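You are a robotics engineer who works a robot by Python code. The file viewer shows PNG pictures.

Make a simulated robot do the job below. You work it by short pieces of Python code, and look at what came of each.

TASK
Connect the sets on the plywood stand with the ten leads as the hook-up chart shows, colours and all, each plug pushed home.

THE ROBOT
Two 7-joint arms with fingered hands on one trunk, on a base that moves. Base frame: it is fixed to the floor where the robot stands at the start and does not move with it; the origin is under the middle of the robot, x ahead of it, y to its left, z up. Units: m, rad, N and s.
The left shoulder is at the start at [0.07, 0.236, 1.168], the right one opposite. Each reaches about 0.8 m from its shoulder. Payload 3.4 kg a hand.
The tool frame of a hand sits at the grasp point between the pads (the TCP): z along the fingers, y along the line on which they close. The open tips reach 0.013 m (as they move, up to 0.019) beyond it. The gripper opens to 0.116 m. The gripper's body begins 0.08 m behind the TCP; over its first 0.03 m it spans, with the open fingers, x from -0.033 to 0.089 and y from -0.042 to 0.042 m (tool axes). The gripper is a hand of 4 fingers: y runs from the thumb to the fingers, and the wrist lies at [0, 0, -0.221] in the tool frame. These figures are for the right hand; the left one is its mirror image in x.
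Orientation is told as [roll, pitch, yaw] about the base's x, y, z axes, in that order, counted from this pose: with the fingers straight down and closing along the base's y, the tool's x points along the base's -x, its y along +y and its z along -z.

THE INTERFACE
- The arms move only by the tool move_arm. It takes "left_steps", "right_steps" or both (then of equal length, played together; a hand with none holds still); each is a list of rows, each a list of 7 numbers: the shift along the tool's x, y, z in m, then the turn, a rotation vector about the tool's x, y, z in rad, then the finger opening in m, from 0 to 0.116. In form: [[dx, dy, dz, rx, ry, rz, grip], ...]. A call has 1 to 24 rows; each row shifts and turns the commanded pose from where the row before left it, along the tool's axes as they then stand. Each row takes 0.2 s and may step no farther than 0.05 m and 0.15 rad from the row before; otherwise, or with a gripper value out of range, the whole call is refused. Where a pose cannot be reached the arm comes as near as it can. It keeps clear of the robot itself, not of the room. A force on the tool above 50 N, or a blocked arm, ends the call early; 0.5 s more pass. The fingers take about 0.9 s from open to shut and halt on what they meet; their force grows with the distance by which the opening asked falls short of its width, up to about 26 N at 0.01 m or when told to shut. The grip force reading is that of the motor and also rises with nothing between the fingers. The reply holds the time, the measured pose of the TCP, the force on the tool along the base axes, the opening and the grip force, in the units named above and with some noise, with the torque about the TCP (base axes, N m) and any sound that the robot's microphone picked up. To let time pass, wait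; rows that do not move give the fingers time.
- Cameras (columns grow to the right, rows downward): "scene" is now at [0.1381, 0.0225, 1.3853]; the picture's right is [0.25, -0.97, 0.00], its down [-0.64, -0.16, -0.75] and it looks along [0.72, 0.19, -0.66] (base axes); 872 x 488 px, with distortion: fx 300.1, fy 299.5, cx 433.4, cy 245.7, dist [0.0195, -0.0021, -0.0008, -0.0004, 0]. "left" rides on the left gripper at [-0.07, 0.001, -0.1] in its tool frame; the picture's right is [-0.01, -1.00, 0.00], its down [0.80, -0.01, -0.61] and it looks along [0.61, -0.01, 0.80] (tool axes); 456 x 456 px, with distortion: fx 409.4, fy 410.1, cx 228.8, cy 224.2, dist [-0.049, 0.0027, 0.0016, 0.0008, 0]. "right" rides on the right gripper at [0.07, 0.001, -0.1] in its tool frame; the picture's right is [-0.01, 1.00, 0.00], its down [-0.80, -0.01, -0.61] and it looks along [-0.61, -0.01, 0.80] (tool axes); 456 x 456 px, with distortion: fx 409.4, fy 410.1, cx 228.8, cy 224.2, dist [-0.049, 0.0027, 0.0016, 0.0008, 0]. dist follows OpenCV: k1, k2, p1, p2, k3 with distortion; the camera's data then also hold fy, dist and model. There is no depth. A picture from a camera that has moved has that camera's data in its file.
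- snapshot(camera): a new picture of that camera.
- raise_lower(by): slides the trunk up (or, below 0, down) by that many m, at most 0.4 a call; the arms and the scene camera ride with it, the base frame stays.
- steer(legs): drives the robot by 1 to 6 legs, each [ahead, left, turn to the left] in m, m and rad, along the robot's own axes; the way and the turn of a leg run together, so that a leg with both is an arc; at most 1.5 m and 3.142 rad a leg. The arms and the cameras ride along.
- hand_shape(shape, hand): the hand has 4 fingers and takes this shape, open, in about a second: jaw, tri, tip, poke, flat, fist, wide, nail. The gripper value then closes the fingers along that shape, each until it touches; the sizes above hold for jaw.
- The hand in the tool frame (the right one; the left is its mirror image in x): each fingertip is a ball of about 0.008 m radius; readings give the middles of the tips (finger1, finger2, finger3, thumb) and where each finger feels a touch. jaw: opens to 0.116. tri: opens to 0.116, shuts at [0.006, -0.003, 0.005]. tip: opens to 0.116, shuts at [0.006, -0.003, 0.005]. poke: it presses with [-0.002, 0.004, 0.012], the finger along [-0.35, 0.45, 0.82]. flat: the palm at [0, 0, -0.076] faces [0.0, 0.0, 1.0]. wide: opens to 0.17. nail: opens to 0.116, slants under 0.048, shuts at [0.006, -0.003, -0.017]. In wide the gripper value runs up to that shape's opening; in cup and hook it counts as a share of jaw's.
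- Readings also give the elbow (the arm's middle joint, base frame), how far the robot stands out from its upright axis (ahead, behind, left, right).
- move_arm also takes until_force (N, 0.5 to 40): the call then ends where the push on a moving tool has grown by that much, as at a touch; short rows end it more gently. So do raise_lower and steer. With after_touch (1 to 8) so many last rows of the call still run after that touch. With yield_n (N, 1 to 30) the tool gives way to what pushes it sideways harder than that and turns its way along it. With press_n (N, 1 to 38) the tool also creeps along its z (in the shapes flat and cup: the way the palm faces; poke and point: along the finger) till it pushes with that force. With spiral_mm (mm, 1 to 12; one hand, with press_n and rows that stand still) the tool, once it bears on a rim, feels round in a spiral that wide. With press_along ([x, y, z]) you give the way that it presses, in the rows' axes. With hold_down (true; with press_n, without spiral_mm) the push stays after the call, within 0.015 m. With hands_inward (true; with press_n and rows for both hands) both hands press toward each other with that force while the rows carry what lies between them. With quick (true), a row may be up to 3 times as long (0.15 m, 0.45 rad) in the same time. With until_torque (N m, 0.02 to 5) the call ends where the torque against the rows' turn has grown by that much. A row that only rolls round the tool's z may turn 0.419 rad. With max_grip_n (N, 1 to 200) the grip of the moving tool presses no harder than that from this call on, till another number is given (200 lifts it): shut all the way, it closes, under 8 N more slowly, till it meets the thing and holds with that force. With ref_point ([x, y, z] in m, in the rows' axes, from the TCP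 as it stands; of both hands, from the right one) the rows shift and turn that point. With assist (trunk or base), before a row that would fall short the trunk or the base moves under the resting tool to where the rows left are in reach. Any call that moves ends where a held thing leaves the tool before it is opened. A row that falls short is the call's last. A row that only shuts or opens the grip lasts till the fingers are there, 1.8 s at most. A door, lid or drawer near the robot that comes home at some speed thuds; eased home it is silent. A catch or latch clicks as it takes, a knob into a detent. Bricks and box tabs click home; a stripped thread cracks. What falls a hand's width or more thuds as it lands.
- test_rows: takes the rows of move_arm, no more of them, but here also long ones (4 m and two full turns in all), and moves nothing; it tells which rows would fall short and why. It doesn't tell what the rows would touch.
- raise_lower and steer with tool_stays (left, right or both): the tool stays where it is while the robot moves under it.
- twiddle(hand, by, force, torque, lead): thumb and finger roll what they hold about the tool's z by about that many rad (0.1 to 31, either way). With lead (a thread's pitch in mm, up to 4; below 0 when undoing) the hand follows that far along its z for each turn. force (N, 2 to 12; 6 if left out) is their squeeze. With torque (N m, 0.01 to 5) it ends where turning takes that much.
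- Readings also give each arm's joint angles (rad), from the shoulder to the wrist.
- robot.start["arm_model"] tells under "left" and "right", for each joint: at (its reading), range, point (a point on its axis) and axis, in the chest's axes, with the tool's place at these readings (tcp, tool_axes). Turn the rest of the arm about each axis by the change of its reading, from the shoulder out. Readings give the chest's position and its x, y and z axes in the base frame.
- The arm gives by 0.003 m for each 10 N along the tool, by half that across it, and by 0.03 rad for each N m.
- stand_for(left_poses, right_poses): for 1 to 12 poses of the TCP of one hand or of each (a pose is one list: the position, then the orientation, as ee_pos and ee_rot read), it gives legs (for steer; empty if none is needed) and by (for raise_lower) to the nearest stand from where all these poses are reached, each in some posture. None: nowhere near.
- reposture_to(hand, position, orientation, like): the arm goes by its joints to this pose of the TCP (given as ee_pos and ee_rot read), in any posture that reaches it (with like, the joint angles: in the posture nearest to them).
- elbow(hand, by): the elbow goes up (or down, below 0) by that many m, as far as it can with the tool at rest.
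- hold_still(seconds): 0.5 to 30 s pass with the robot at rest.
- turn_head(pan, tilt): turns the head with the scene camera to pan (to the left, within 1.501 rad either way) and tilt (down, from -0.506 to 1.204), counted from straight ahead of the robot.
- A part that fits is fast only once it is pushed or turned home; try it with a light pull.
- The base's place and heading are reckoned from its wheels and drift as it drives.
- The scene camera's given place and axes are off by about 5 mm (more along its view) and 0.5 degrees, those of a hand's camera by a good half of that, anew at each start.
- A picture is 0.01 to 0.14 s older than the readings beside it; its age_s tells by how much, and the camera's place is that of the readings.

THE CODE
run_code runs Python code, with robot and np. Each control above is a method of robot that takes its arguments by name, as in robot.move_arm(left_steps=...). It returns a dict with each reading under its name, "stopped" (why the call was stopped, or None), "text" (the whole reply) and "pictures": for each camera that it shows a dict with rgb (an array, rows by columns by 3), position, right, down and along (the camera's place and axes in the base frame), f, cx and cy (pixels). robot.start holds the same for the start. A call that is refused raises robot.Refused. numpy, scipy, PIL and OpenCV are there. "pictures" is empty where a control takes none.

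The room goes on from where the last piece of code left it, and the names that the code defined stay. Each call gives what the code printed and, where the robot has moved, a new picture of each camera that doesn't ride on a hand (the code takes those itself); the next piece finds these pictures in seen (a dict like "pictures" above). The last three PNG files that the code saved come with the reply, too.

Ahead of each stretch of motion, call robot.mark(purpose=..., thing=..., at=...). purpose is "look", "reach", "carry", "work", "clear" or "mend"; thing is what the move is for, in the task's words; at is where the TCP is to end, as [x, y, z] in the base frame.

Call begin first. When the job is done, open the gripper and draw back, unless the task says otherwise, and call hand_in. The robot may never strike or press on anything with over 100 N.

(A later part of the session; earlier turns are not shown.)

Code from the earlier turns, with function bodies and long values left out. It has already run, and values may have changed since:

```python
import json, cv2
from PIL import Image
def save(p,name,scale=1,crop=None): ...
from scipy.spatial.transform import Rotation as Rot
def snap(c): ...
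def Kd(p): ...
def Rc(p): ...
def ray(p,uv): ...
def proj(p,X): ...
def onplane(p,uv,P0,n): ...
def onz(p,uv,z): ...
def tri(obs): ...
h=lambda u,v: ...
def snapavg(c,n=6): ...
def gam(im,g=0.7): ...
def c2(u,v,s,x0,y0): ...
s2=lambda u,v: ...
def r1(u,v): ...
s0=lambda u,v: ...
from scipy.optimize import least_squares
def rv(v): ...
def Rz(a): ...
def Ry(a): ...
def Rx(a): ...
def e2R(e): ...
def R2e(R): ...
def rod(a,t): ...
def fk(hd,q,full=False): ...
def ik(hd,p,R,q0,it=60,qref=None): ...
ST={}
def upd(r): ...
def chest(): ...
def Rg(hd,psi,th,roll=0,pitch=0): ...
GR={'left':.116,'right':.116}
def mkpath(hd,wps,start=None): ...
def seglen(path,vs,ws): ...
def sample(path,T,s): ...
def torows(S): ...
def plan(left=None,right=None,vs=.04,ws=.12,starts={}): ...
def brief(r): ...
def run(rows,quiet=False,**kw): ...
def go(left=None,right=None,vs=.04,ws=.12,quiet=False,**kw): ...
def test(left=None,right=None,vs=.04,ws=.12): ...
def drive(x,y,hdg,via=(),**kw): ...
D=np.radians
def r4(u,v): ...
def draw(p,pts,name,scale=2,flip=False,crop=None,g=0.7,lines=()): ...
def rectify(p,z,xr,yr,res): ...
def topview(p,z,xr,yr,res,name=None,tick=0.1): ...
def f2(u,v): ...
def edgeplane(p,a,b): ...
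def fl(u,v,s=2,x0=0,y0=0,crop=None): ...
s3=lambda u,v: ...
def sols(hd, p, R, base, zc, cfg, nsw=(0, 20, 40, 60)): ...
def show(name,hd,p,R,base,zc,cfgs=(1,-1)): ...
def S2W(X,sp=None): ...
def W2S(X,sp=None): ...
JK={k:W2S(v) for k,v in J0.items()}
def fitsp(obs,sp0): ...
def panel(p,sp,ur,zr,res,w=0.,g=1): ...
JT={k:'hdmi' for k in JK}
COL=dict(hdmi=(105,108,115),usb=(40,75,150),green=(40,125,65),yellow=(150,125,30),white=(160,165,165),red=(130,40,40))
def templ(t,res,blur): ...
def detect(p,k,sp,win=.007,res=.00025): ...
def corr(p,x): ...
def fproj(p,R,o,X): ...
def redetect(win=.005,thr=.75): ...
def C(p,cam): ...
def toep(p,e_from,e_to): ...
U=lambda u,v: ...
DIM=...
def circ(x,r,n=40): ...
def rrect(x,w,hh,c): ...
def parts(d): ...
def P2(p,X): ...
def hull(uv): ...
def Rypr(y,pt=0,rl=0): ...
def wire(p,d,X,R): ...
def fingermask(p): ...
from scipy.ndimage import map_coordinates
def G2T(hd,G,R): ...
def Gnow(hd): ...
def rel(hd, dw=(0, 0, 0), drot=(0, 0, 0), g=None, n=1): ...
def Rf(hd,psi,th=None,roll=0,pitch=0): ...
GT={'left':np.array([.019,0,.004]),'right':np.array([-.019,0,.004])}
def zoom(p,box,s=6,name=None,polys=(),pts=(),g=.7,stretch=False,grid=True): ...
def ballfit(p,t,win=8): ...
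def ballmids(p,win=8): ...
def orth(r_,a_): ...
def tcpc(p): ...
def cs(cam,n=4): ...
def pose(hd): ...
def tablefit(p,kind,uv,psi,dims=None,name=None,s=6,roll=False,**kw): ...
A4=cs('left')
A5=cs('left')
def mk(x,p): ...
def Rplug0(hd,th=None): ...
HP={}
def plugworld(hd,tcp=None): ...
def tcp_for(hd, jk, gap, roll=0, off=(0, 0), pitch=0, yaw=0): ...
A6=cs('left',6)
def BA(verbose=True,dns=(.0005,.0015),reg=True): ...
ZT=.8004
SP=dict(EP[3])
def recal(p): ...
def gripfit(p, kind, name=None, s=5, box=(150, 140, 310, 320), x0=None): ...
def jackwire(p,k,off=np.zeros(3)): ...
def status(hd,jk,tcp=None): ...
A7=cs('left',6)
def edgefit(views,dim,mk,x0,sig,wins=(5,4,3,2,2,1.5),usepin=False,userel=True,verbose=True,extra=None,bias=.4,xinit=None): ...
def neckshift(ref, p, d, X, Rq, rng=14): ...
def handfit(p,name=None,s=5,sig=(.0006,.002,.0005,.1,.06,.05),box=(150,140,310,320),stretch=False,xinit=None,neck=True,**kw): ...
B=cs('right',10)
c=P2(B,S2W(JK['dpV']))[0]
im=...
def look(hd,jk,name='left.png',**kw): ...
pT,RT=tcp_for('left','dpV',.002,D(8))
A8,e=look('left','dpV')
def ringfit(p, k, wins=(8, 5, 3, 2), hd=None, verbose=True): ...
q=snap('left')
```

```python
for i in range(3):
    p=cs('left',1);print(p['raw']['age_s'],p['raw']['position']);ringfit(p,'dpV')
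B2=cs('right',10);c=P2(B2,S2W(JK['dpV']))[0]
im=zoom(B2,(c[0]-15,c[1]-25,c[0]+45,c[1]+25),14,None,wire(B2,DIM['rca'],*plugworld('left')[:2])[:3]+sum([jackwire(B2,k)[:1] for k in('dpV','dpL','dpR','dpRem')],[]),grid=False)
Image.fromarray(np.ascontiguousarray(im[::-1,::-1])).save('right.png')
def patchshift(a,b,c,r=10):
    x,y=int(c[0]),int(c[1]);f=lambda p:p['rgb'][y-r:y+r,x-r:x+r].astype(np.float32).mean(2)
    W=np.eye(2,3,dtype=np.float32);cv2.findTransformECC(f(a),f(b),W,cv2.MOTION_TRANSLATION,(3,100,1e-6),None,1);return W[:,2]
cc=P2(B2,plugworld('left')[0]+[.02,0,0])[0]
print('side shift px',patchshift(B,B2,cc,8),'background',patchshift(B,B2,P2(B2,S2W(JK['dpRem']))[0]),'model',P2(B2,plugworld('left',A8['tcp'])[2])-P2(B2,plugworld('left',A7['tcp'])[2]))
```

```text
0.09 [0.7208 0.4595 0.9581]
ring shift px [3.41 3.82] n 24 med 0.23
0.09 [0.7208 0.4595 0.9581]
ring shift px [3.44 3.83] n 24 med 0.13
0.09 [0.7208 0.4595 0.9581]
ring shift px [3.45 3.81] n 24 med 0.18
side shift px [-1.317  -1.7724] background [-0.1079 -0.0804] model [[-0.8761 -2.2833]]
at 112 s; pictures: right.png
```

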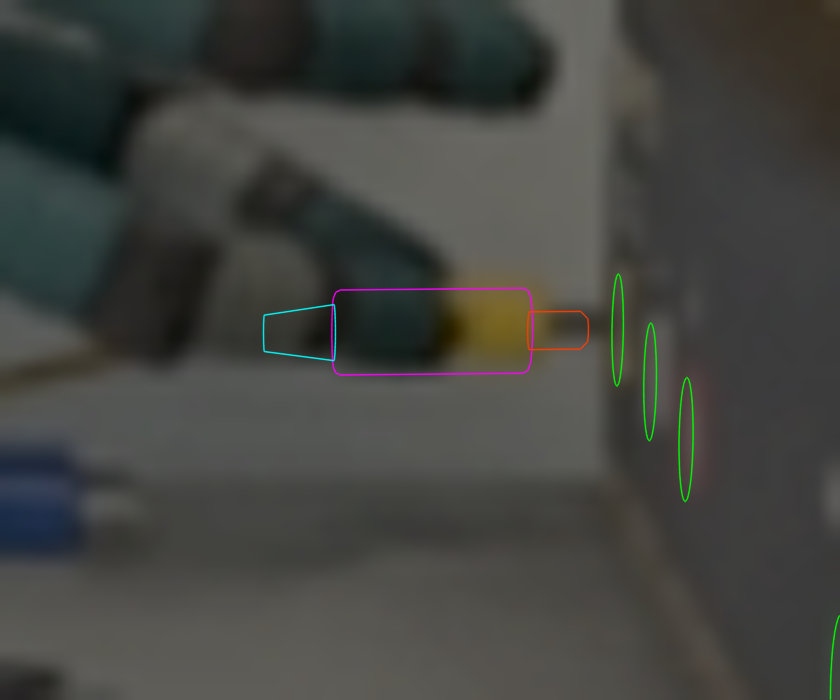

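```python
def sv(v): return Rz(SP['yaw'])@np.array(v,float)
robot.mark(purpose='work',thing='yellow plug into disc player VIDEO',at=(pose('left')[0]+sv([.012,0,0])).tolist())
rows=rel('left',sv([.002,0,-.0009]))+rel('left',sv([.014,0,0]),n=7)
r=run({'left':rows},until_force=10)
print(r['left_wrist_torque'])
A9,e=look('left','dpV');ringfit(A9,'dpV')
def side(hd,jk,name='right.png'):
    B=cs('right' if hd=='left' else 'left',8);c=P2(B,S2W(JK[jk]))[0]
    im=zoom(B,(c[0]-15,c[1]-25,c[0]+45,c[1]+25),14,None,jackwire(B,jk)[:1],grid=False)
    Image.fromarray(np.ascontiguousarray(im[::-1,::-1])).save(name)
side('left','dpV')
```

```text
t=114.7 stopped=stopped in row 8 (left hand): the force on the tool changed by as much as was asked; the commanded pose now lies on the row's line, as far along as the tool got
 l p=[0.7964, 0.4828, 0.8572] e=[0.394, -1.176, -0.274] F=[-6.5, 0.7, 2.3] gap=0.0000 gf=25.8 elb=[0.4187, 0.3904, 1.182] q=[0.52, 1.08, -1.45, 0.98, -1.54, -0.58, -1.69]
 r p=[0.7877, -0.2618, 0.9213] e=[0.003, -0.524, 1.657] F=[-0.1, -0.6, 0.5] gap=0.1159 gf=0.1 elb=[0.5349, -0.4854, 1.2165] q=[1.1, 0.8, -1.48, 1.27, 1.87, -1.08, -2.95]
  >> left joints allow a turn about the tool's z of: [1.222, -4.712] | stopped in row 8 (left hand): the force on the tool changed by as much as was asked; the commanded pose now lies on the row's line, as far along as the tool got
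[-0.01, -0.14, 0.06]
neck dv 14.0 (ncc 0.20); edges 43 med 0.35 outl 0.07 bias -0.14; left change mm [0.33 0.35 0.12] ypr [-3.4  0.1  0. ] now [-5.8  1.9 -1.7] [-4.   0.2 -0.1]
tip-jack mm (in,left,up) [ 6.58 -1.23 -1.43] ypr [-3.2  1.7  8.2]
ring shift px [1.21 0.48] n 61 med 0.48
at 115 s; pictures: scene, left.png, right.png
```

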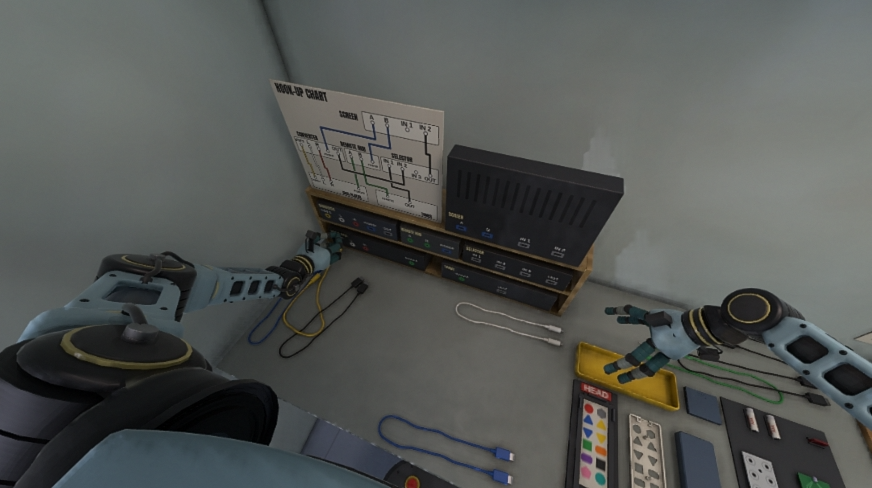

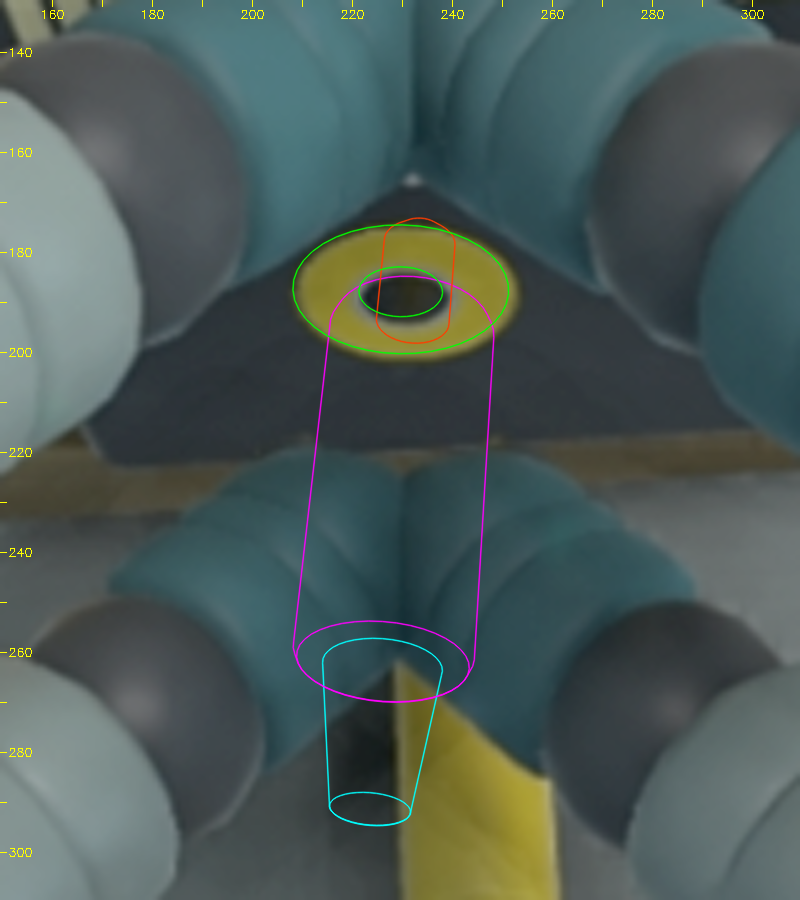

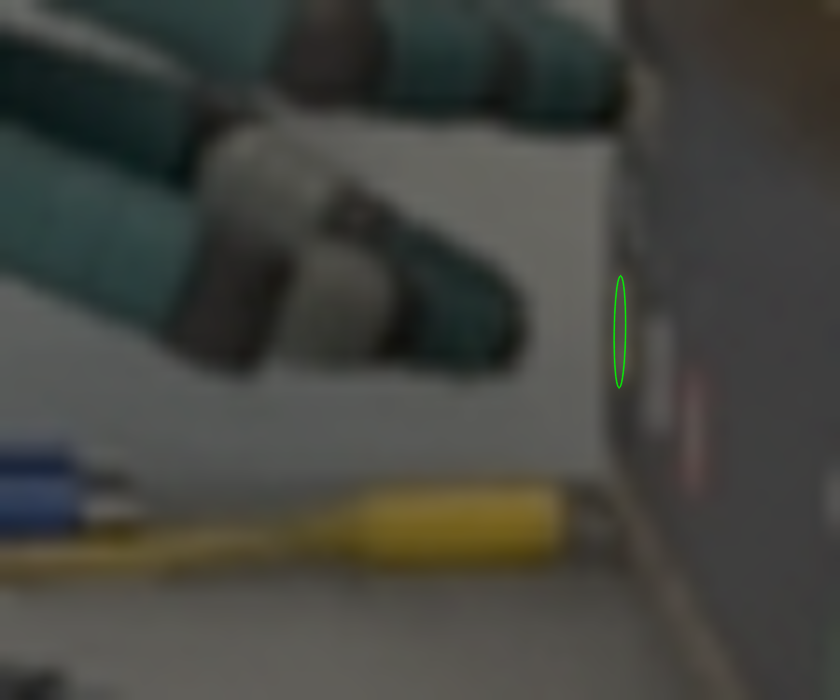

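```python
Rp=Rf('left',D(6),D(71));G=S2W([-.045,JK['dpV'][1]-.004,ZT+.036])
robot.mark(purpose='mend',thing='yellow plug that slipped onto the table',at=G2T('left',G,Rp).tolist())
r=go(left=[(G2T('left',G,Rp),Rp,.02)],vs=.008,ws=.05)
A=cs('left');_=zoom(A,(0,60,456,400),3,'left.png')
```

```text
t=116.3 stopped=None
 l p=[0.7774, 0.48, 0.8562] e=[0.007, -1.237, 0.098] F=[0.5, 1.1, 0.6] gap=0.0192 gf=0.2 elb=[0.4091, 0.3965, 1.1845] q=[0.48, 1.12, -1.47, 1.02, -1.6, -0.67, -1.49]
 r p=[0.7879, -0.262, 0.9212] e=[0.003, -0.524, 1.657] F=[-0.3, 0.0, -0.3] gap=0.1159 gf=0.1 elb=[0.534, -0.4843, 1.2197] q=[1.1, 0.81, -1.48, 1.28, 1.87, -1.08, -2.95]
  >> left joints allow a turn about the tool's z of: [1.396, -4.363]
at 116 s; pictures: scene, left.png
```

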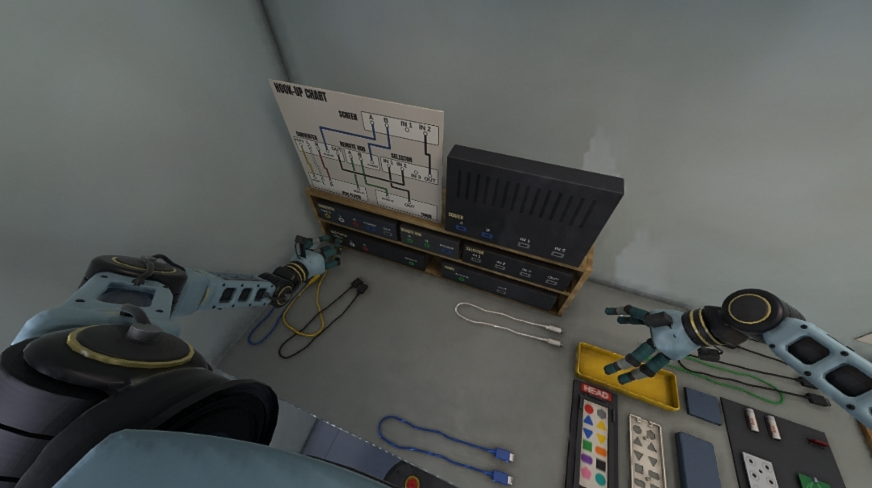

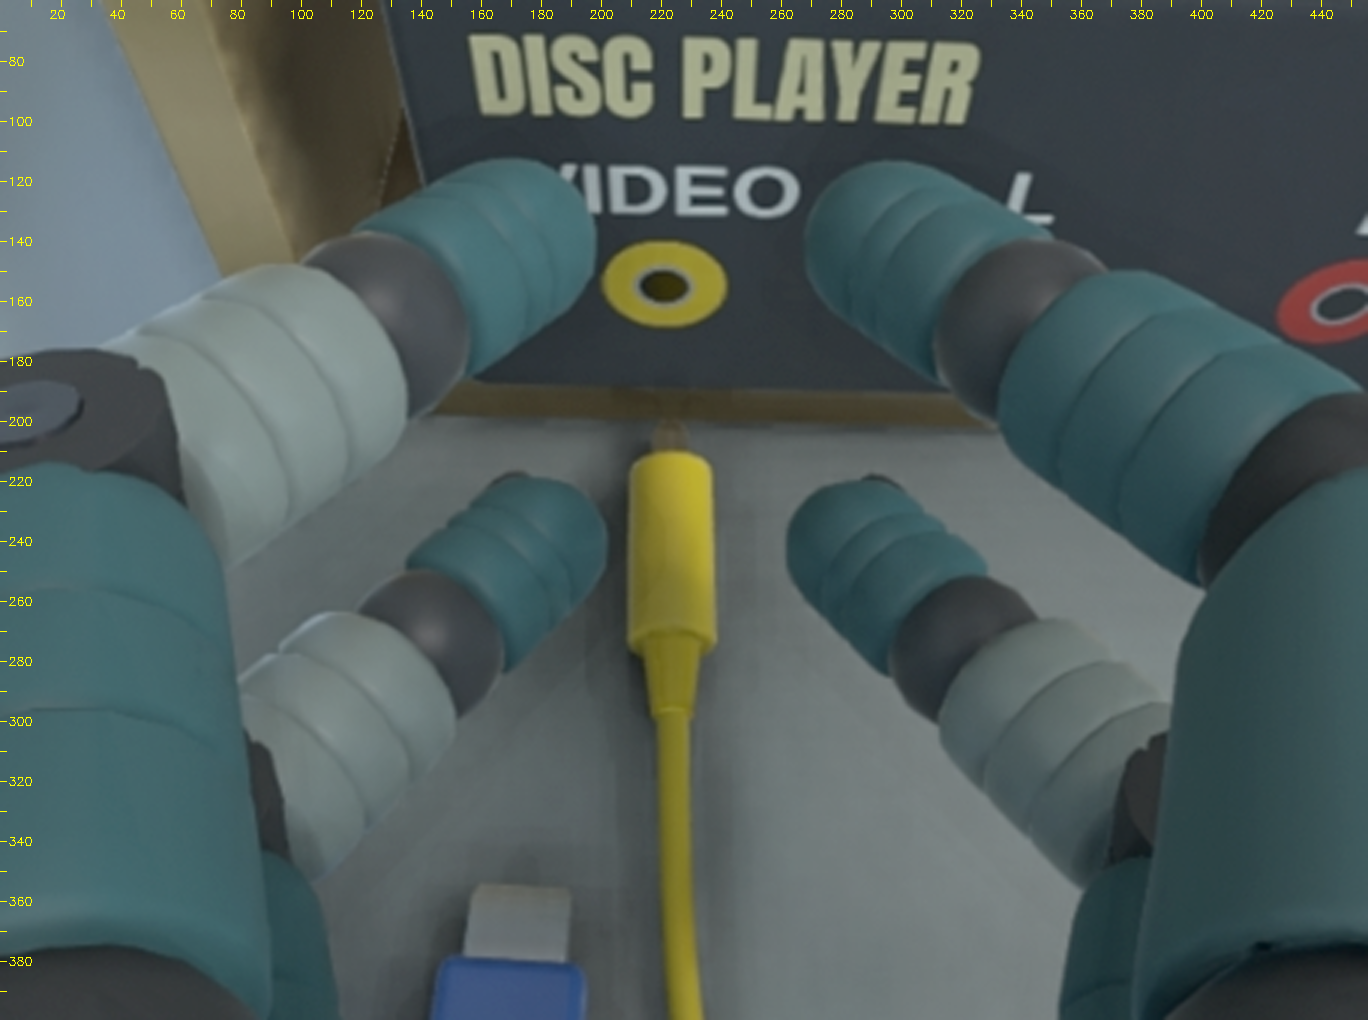

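```python
print(detect(A,'dpV',SP))
rear,psi=tablefit(A,'rca',(223.5,273),D(6),name='left0.png')
def pick(hd,kind,rear,psi,ahead=.0045,th=None,opn=None,press=8,via=None,grip=200,name='left.png',roll=0):
    d=DIM[kind];w=2*d.get('R',d.get('W'));opn=opn or w+.008
    Rp=Rf(hd,psi,th,roll);G=rear+Rz(psi)[:,0]*ahead;G[2]=ZT+.008
    W=[(G2T(hd,G+Rz(psi)@np.array(v),Rp),Rp,opn) for v in (via or [[0,0,.010]])]+[(G2T(hd,G+[0,0,.0005],Rp),Rp,opn)]
    r=go(**{hd:W},vs=.006,ws=.06,until_force=6,quiet=True)
    dn=(pose(hd)[1].T@[0,0,-1.]).tolist()
    r=run({hd:[[0,0,0,0,0,0,opn]]*2+[[0,0,0,0,0,0,0.]]},press_n=press,press_along=dn,max_grip_n=grip)
    print('G',Gnow(hd),'aim',G,r[hd+'_fingertips'])
    return r
TH=D(72)
r=pick('left','rca',rear,psi)
A4=cs('left',6);_=gripfit(A4,'rca','left.png')
```

```text
(array([221.1451, 154.8514]), 0.9393994808197021, (np.float64(-0.0009568474888801575), np.float64(-0.001956699926406145)))
edges 132 med 0.20 outl 0.03 bias -0.01; rca rear [0.7791 0.4807 0.8065] psi 7.0
t=120.3 stopped=None
 l p=[0.7861, 0.4858, 0.8256] e=[0.003, -1.26, 0.117] F=[0.9, 0.6, 8.5] gap=0.0007 gf=26.2 elb=[0.43, 0.3642, 1.1458] q=[0.49, 0.92, -1.51, 0.68, -1.7, -0.73, -1.31]
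 r p=[0.7896, -0.264, 0.9212] e=[0.003, -0.524, 1.657] F=[0.5, 0.1, 0.1] gap=0.1159 gf=0.1 elb=[0.5355, -0.4847, 1.2202] q=[1.1, 0.8, -1.48, 1.27, 1.87, -1.08, -2.95]
  >> left_mean force: [-0.51, 0.22, 6.73] | left_touch: [-, [0.0201, 0.0076, 0.0071], [0.0191, -0.0064, 0.0048], -] | right_mean force: [0.1, 0.22, -0.12] | left joints allow a turn about the tool's z of: [1.745, -4.189]
G [0.7836 0.4824 0.8082] aim [0.7836 0.4812 0.8084] [[-0.0192, 0.0046, 0.004], [0.0198, 0.0113, 0.0055], [0.0188, -0.0095, 0.005], [-0.0184, -0.004, 0.0037]]
edges 93 med 0.23 outl 0.04 bias 0.19; left rca on table, in hand mm [-4.32  0.46 -1.71] ypr [ 0.7  0.2 -0. ]
at 120 s; pictures: scene, left0.png, left.png
```

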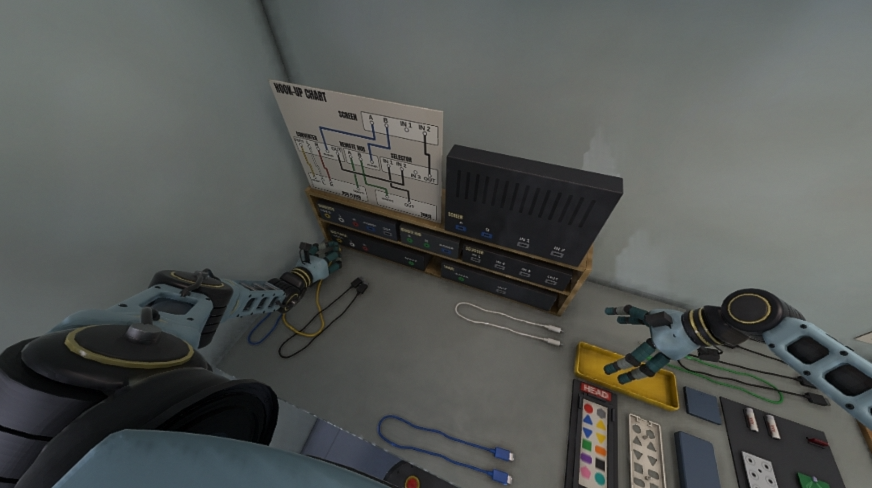

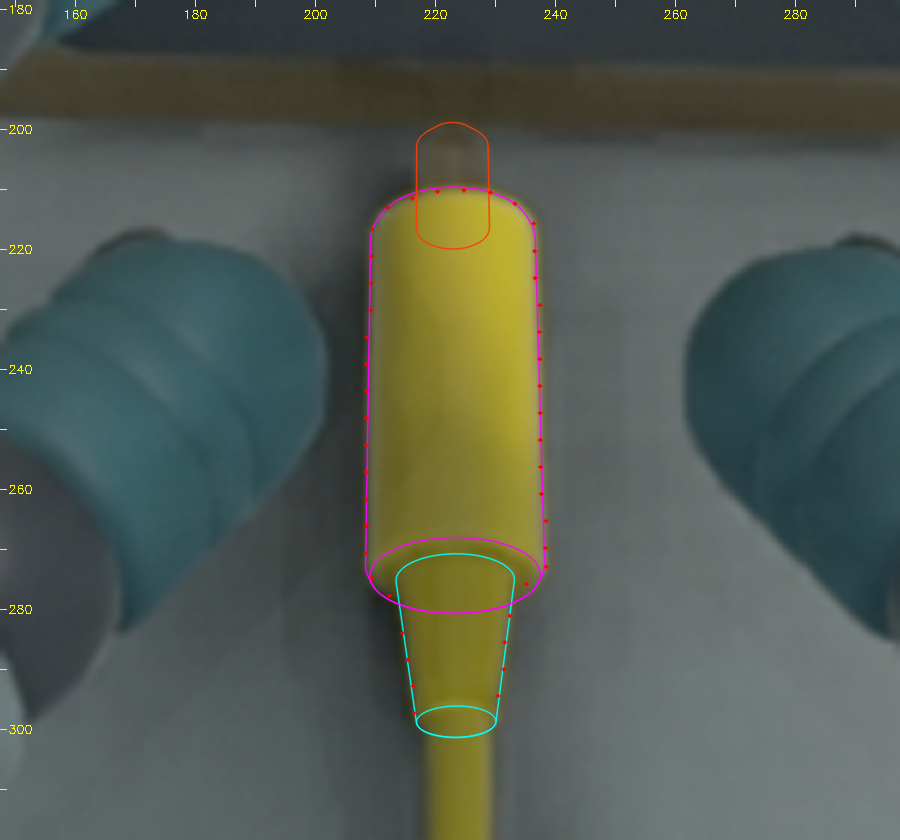

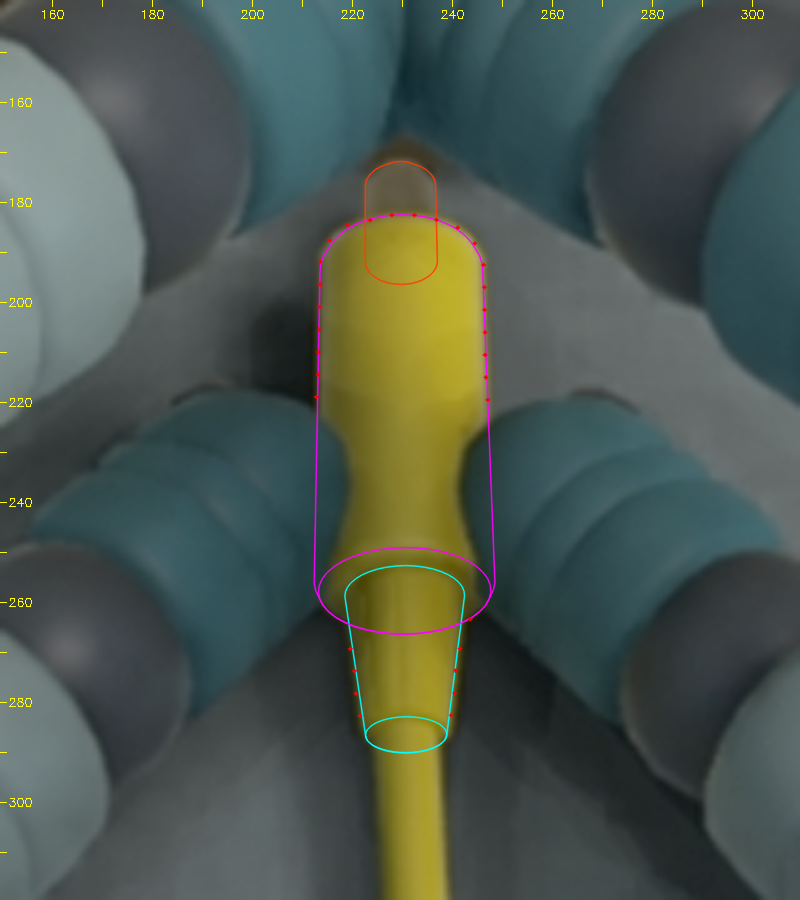

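```python
robot.mark(purpose='carry',thing='yellow plug to disc player VIDEO',at=tcp_for('left','dpV',.003)[0].tolist())
p1,R1_=tcp_for('left','dpV',.016,D(5));p2,R2_=tcp_for('left','dpV',.003,D(5));p0,R0_=pose('left')
r=go(left=[(p0+sv([-.006,0,.012]),R0_,0),(p1,R1_,0),(p2,R2_,0)],vs=.008)
def look(hd,jk,name='left.png',**kw):
    p=cs(hd,6);handfit(p,**kw);e=status(hd,jk);x=ringfit(p,jk)
    zoom(p,(150,130,310,310),5,name,wire(p,DIM[HP[hd]['kind']],*plugworld(hd)[:2])+jackwire(p,jk),stretch=kw.get('stretch',False))
    if x is not None:
        J=JK[jk];u0=P2(p,S2W(J))[0];Jm=np.array([P2(p,S2W(J+v))[0]-u0 for v in np.eye(3)*1e-3]).T
        S_=np.diag([1.,1,.5]);dd=S_@Jm.T@np.linalg.solve(Jm@S_@Jm.T,x)*1e-3;p['Jm']=Jm;p['ring']=x
        e=e-dd;print('  corrected by ring',np.round(e*1e3,2),' if touching: up=%.2f'%(1e3*e[2]+(Jm[1,0]*e[0]*1e3)/Jm[1,2]))
    return p,e
A8,e=look('left','dpV');side('left','dpV')
```

```text
t=122.7 stopped=None
 l p=[0.784, 0.4853, 0.8542] e=[0.269, -1.243, -0.185] F=[0.1, -0.8, 0.4] gap=0.0007 gf=26.4 elb=[0.4163, 0.3905, 1.1755] q=[0.48, 1.07, -1.47, 0.92, -1.66, -0.69, -1.51]
 r p=[0.7885, -0.2626, 0.9208] e=[0.003, -0.524, 1.657] F=[-0.2, 0.8, 0.3] gap=0.1159 gf=0.1 elb=[0.5338, -0.4836, 1.2193] q=[1.1, 0.81, -1.48, 1.28, 1.87, -1.08, -2.95]
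  >> left_touch: [-, [0.0199, 0.0059, 0.005], [0.02, -0.0059, 0.0048], -] | left joints allow a turn about the tool's z of: [1.396, -4.538]
neck dv 2.0 (ncc 0.85); edges 93 med 0.28 outl 0.08 bias -0.12; left change mm [-0.51 -0.23 -0.33] ypr [ 0.2 -0.1  0. ] now [-4.8  0.2 -2. ] [ 0.8  0.1 -0. ]
tip-jack mm (in,left,up) [-3.73  1.17 -3.77] ypr [0.3 0.2 4.9]
ring shift px [0.12 1.5 ] n 7 med 0.08
  corrected by ring [-3.19  1.2  -3.52]  if touching: up=-6.93
at 123 s; pictures: scene, left.png, right.png
```

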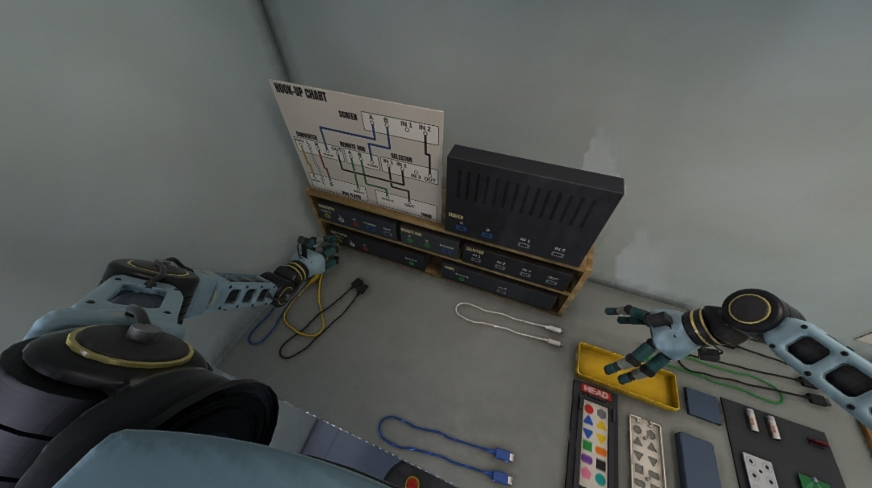

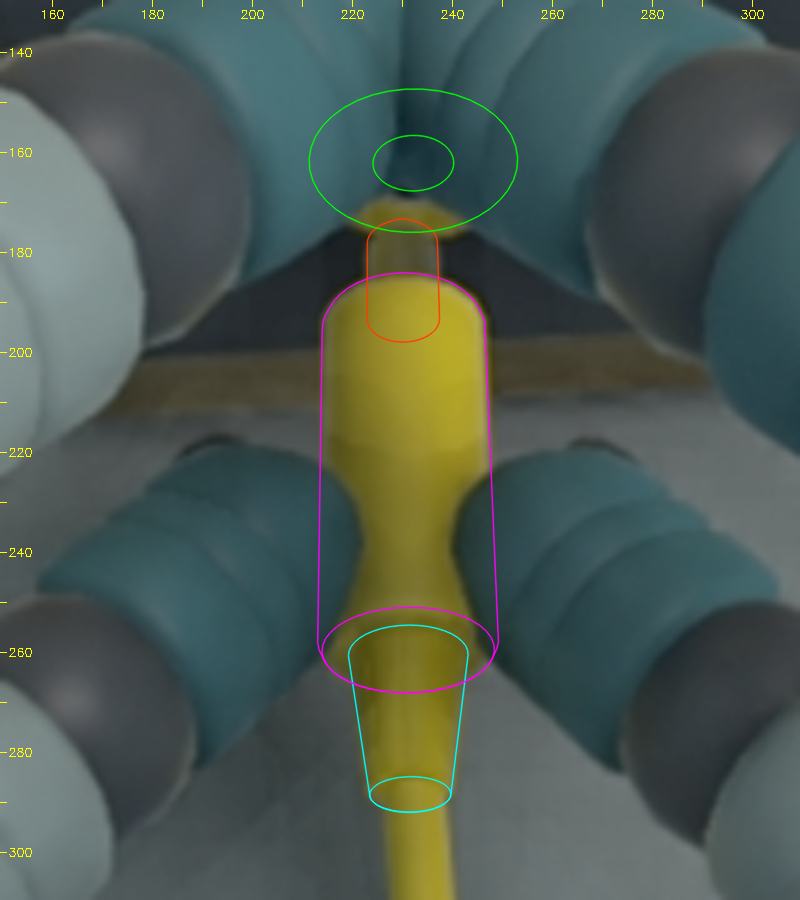

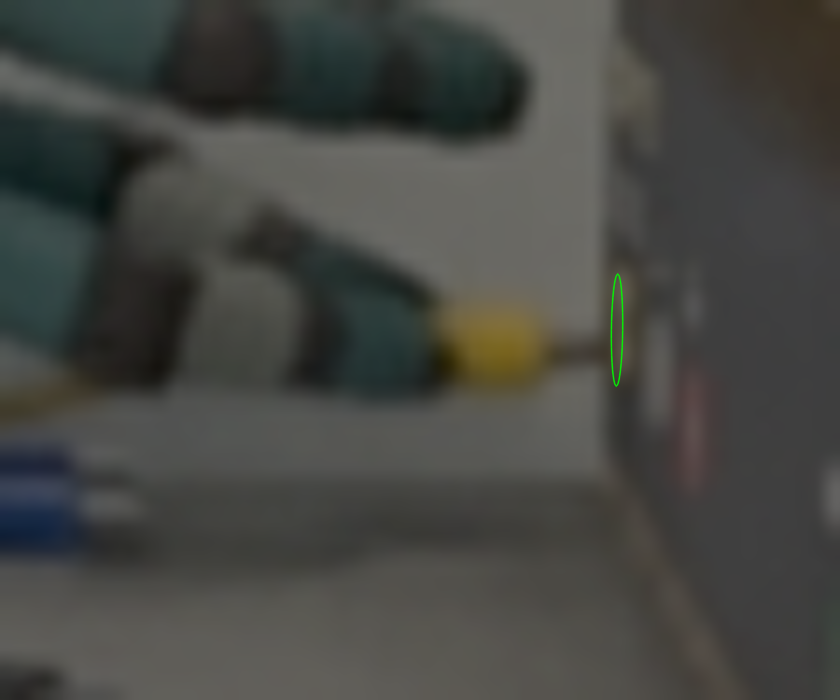

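```python
r=run({'left':rel('left',sv([.0015,-.0007,.0035]),n=2)})
A8,e=look('left','dpV');side('left','dpV')
```

```text
t=123.6 stopped=None
 l p=[0.7862, 0.4826, 0.8555] e=[0.265, -1.245, -0.179] F=[-0.1, -0.5, 0.3] gap=0.0007 gf=26.0 elb=[0.4133, 0.3956, 1.176] q=[0.48, 1.08, -1.46, 0.94, -1.65, -0.68, -1.52]
 r p=[0.7884, -0.2626, 0.9209] e=[0.003, -0.524, 1.657] F=[0.0, 0.7, 0.0] gap=0.1159 gf=0.1 elb=[0.5338, -0.4836, 1.2193] q=[1.1, 0.81, -1.48, 1.28, 1.87, -1.08, -2.95]
  >> left_touch: [-, [0.0195, 0.0059, 0.0049], [0.0198, -0.0059, 0.0047], -] | left joints allow a turn about the tool's z of: [1.396, -4.538]
neck dv 2.2 (ncc 0.82); edges 94 med 0.28 outl 0.07 bias -0.11; left change mm [-0.54 -0.23 -0.34] ypr [ 0.2 -0.3 -0. ] now [-4.9  0.2 -2.1] [ 0.9 -0.  -0. ]
tip-jack mm (in,left,up) [-2.53 -0.69 -2.35] ypr [ 0.4 -0.1  4.8]
ring shift px [1.05 2.34] n 22 med 0.20
  corrected by ring [-1.67 -0.32 -1.94]  if touching: up=-3.75
at 124 s; pictures: scene, left.png, right.png
```

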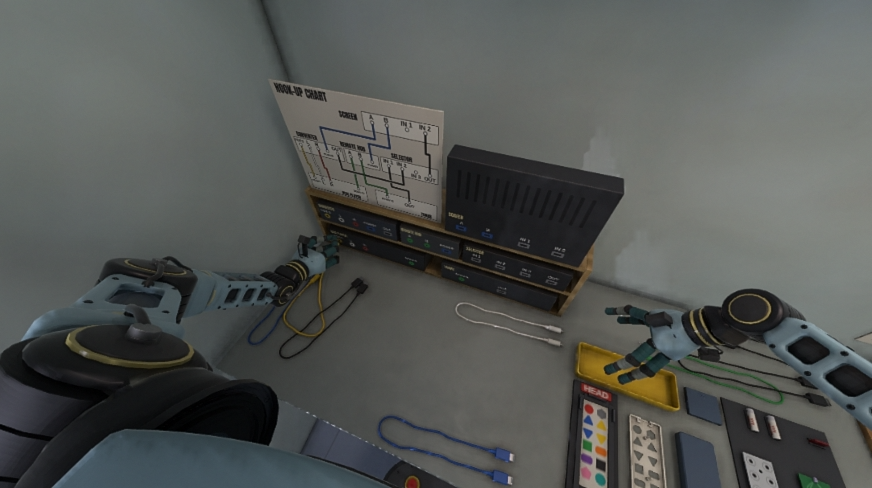

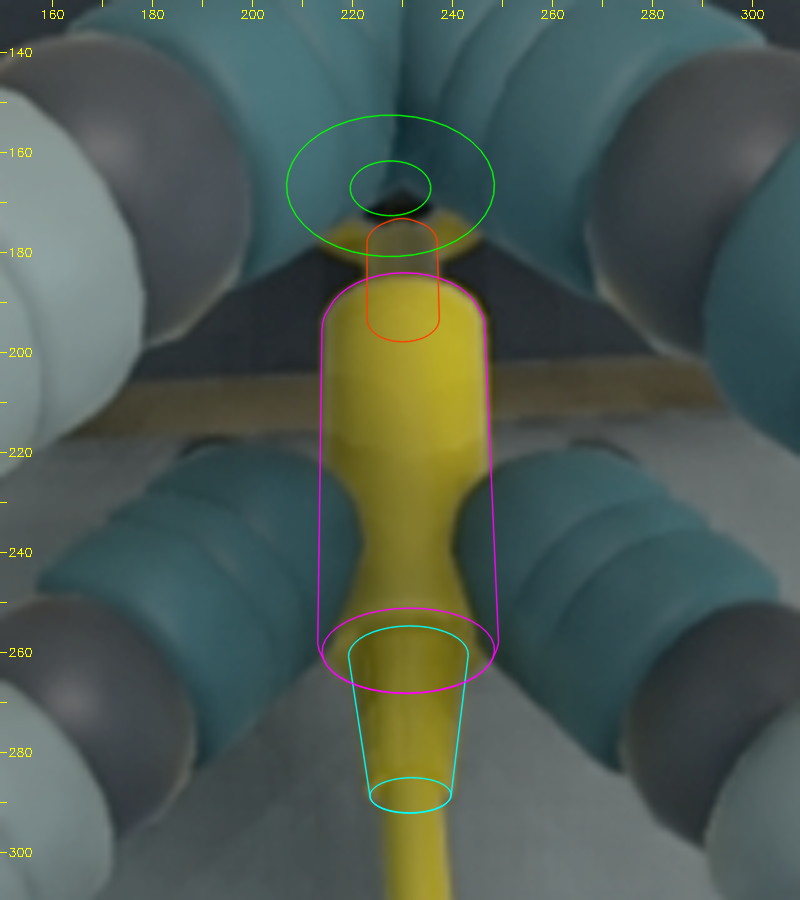

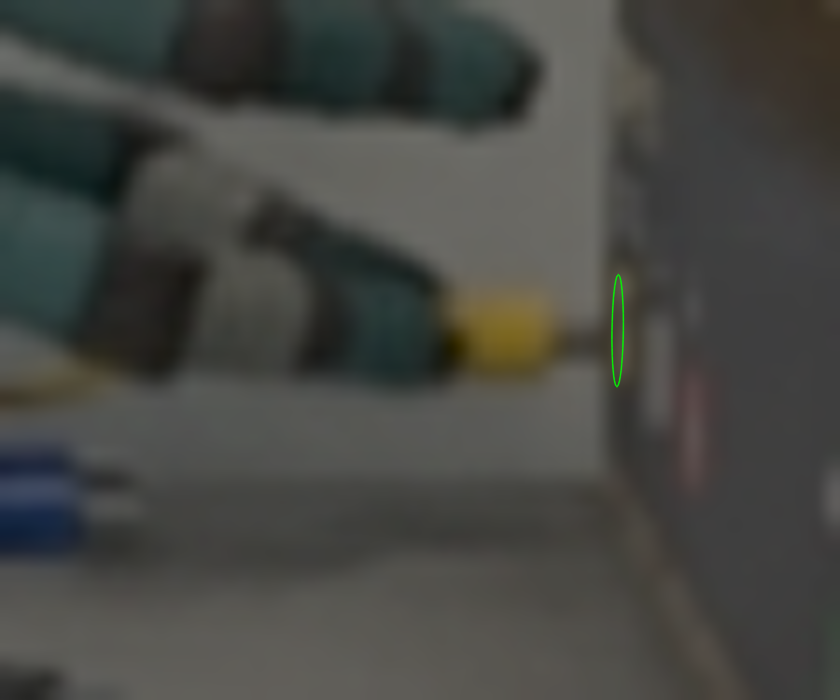

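```python
robot.mark(purpose='work',thing='yellow plug into disc player VIDEO',at=(pose('left')[0]+sv([.010,0,0.002])).tolist())
r=run({'left':rel('left',sv([.0005,.0002,.0016]))+rel('left',sv([.004,0,0]),n=3)},until_force=2.5)
A8,e=look('left','dpV');side('left','dpV')
```

```text
t=125.2 stopped=stopped in row 4 (left hand): the force on the tool changed by as much as was asked; the commanded pose now lies on the row's line, as far along as the tool got
 l p=[0.7886, 0.4832, 0.858] e=[0.269, -1.244, -0.183] F=[-2.2, 0.2, -1.2] gap=0.0008 gf=26.0 elb=[0.4154, 0.3896, 1.1754] q=[0.49, 1.08, -1.46, 0.94, -1.66, -0.67, -1.52]
 r p=[0.7884, -0.2625, 0.9209] e=[0.003, -0.524, 1.657] F=[-0.5, 0.1, 0.0] gap=0.1159 gf=0.1 elb=[0.5338, -0.4836, 1.2193] q=[1.1, 0.81, -1.48, 1.28, 1.87, -1.08, -2.95]
  >> left_touch: [-, [0.0197, 0.006, 0.0049], [0.0198, -0.0057, 0.0045], -] | left joints allow a turn about the tool's z of: [1.396, -4.538] | stopped in row 4 (left hand): the force on the tool changed by as much as was asked; the commanded pose now lies on the row's line, as far along as the tool got
neck dv 2.4 (ncc 0.86); edges 93 med 0.22 outl 0.08 bias -0.04; left change mm [-0.71 -0.23 -0.41] ypr [ 0.2  0.6 -0. ] now [-5.   0.2 -2.1] [ 0.9  0.9 -0. ]
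tip-jack mm (in,left,up) [ 0.55 -0.06 -0.11] ypr [0.4 0.9 4.9]
ring shift px [0.51 2.41] n 34 med 0.12
  corrected by ring [1.45 0.1  0.29]  if touching: up=1.96
at 125 s; pictures: scene, left.png, right.png
```

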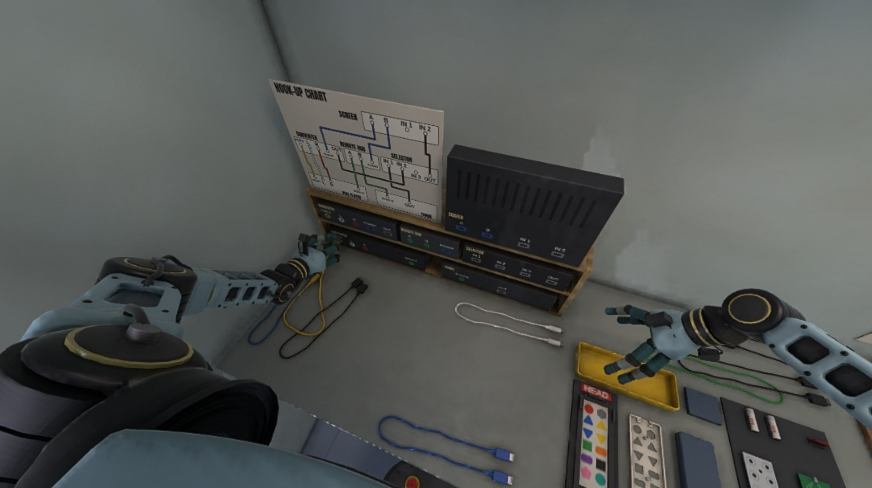

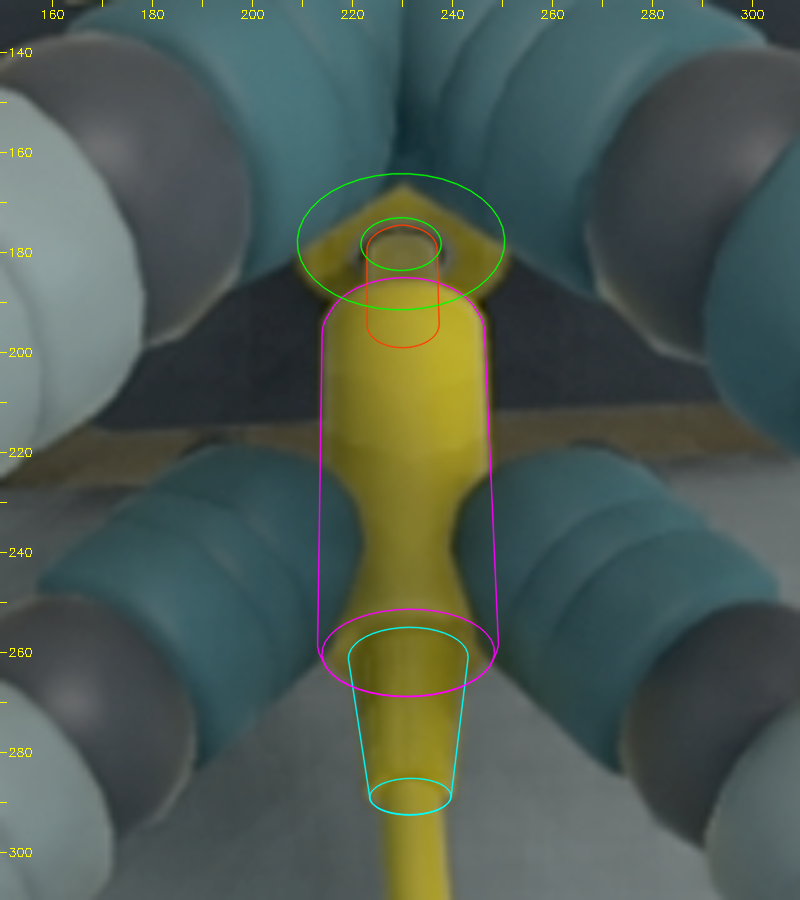

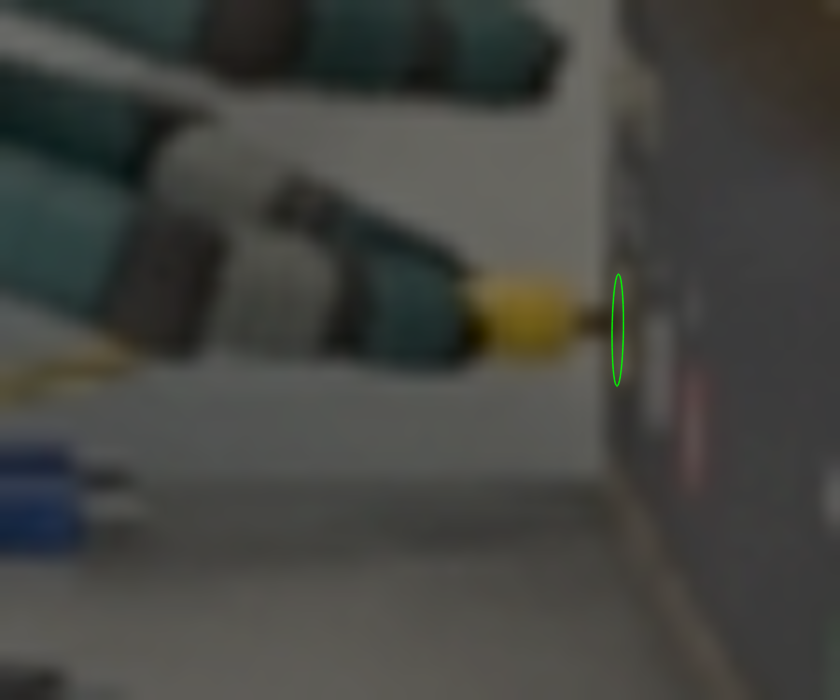

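```python
def mf(hd):
    f=np.array(ST.get(hd+'_mean force',ST[hd+'_wrist_force']));return Rz(-SP['yaw'])@f
r=run({'left':rel('left',sv([.0003,0,-.0007]))+rel('left',sv([.004,0,0]),n=5)},until_force=2.5)
A8,e=look('left','dpV')
```

```text
t=126.9 stopped=stopped in row 6 (left hand): the force on the tool changed by as much as was asked; the commanded pose now lies on the row's line, as far along as the tool got
 l p=[0.7886, 0.4825, 0.8567] e=[0.269, -1.244, -0.183] F=[-1.5, -0.6, 0.3] gap=0.0008 gf=26.0 elb=[0.4156, 0.3922, 1.1776] q=[0.49, 1.07, -1.46, 0.93, -1.66, -0.68, -1.51]
 r p=[0.7884, -0.2626, 0.9208] e=[0.003, -0.524, 1.657] F=[0.1, 0.3, -0.3] gap=0.1159 gf=0.0 elb=[0.5338, -0.4836, 1.2193] q=[1.1, 0.81, -1.48, 1.27, 1.87, -1.08, -2.95]
  >> left_touch: [-, [0.0192, 0.0062, 0.0046], [0.0193, -0.0057, 0.0055], -] | left joints allow a turn about the tool's z of: [1.396, -4.538] | stopped in row 6 (left hand): the force on the tool changed by as much as was asked; the commanded pose now lies on the row's line, as far along as the tool got
neck dv 3.1 (ncc 0.87); edges 90 med 0.27 outl 0.11 bias -0.11; left change mm [-0.7  -0.28 -0.39] ypr [ 0.4 -1.2 -0. ] now [-5.   0.2 -2.2] [ 1.1 -1.  -0. ]
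tip-jack mm (in,left,up) [ 1.11 -0.12  0.73] ypr [ 0.5 -1.   4.8]
ring shift px [0.44 1.33] n 30 med 0.16
  corrected by ring [1.6  0.03 0.95]  if touching: up=2.81
at 127 s; pictures: scene, left.png
```

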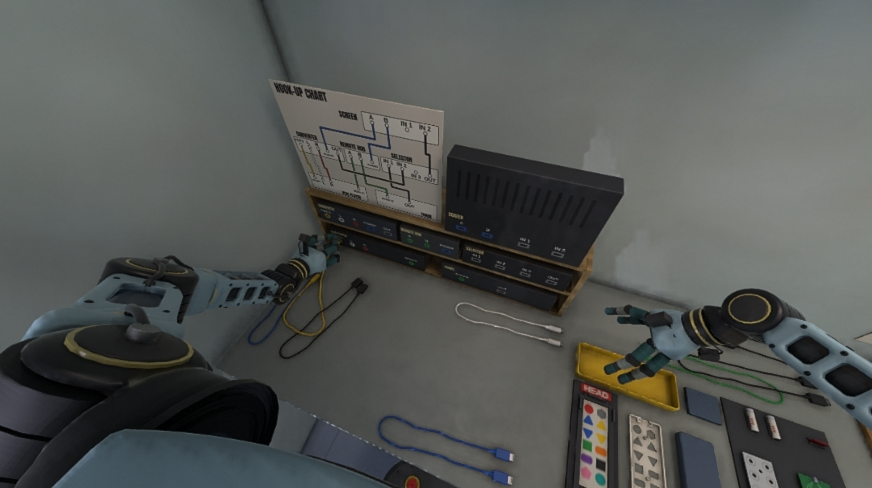

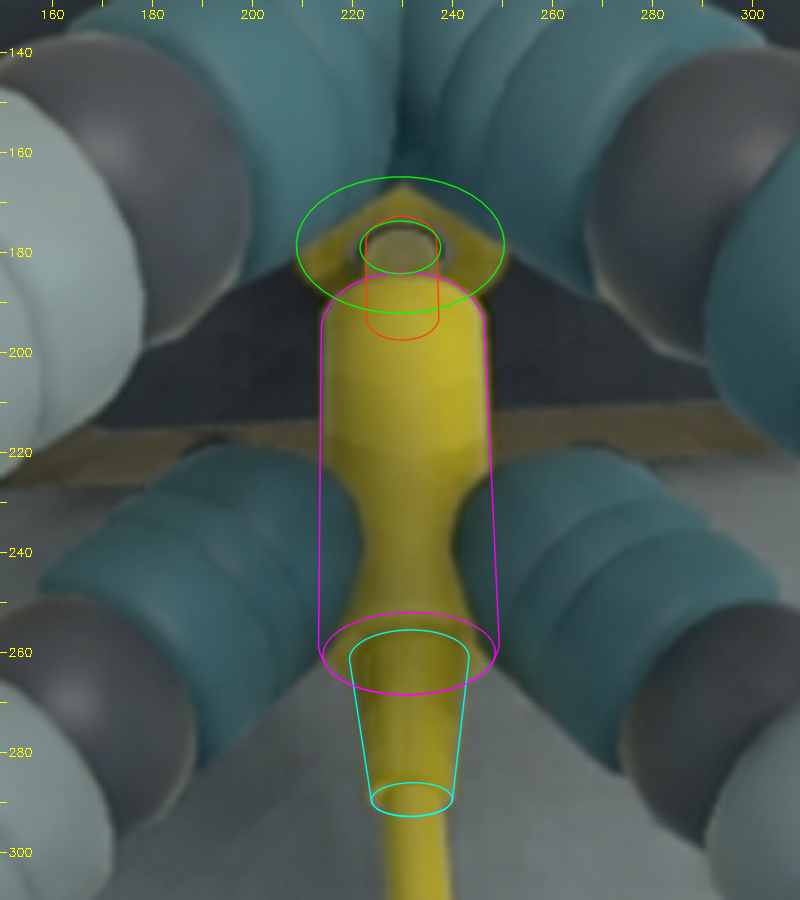

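```python
def press(hd,F,n=2,g=None,**kw):
    a=(pose(hd)[1].T@sv([1,0,0])).tolist();g=GR[hd] if g is None else g
    return run({hd:[[0,0,0,0,0,0,g]]*n},press_n=F,press_along=a,**kw)
r=press('left',6)
A8,e=look('left','dpV');side('left','dpV')
```

```text
t=127.7 stopped=None
 l p=[0.7889, 0.4825, 0.8566] e=[0.269, -1.243, -0.183] F=[-4.1, -0.1, 0.0] gap=0.0008 gf=26.3 elb=[0.4182, 0.3904, 1.1736] q=[0.49, 1.07, -1.46, 0.92, -1.66, -0.67, -1.51]
 r p=[0.788, -0.2625, 0.9211] e=[0.003, -0.524, 1.657] F=[-0.2, -0.6, 0.5] gap=0.1159 gf=0.0 elb=[0.5315, -0.4858, 1.2177] q=[1.1, 0.8, -1.48, 1.27, 1.87, -1.08, -2.95]
  >> left_mean force: [-2.63, 0.01, 0.22] | left_touch: [-, [0.0202, 0.006, 0.0047], [0.0197, -0.0059, 0.0044], -] | right_mean force: [0.04, -0.28, -0.16] | left joints allow a turn about the tool's z of: [1.396, -4.538]
neck dv 3.8 (ncc 0.81); edges 91 med 0.27 outl 0.09 bias -0.14; left change mm [-0.87 -0.32 -0.48] ypr [ 0.6 -1.4 -0. ] now [-5.2  0.1 -2.3] [ 1.3 -1.2 -0. ]
tip-jack mm (in,left,up) [ 1.2  -0.03  0.67] ypr [ 0.8 -1.2  4.9]
ring shift px [0.07 1.52] n 33 med 0.25
  corrected by ring [ 1.76 -0.02  0.92]  if touching: up=2.96
at 128 s; pictures: scene, left.png, right.png
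```

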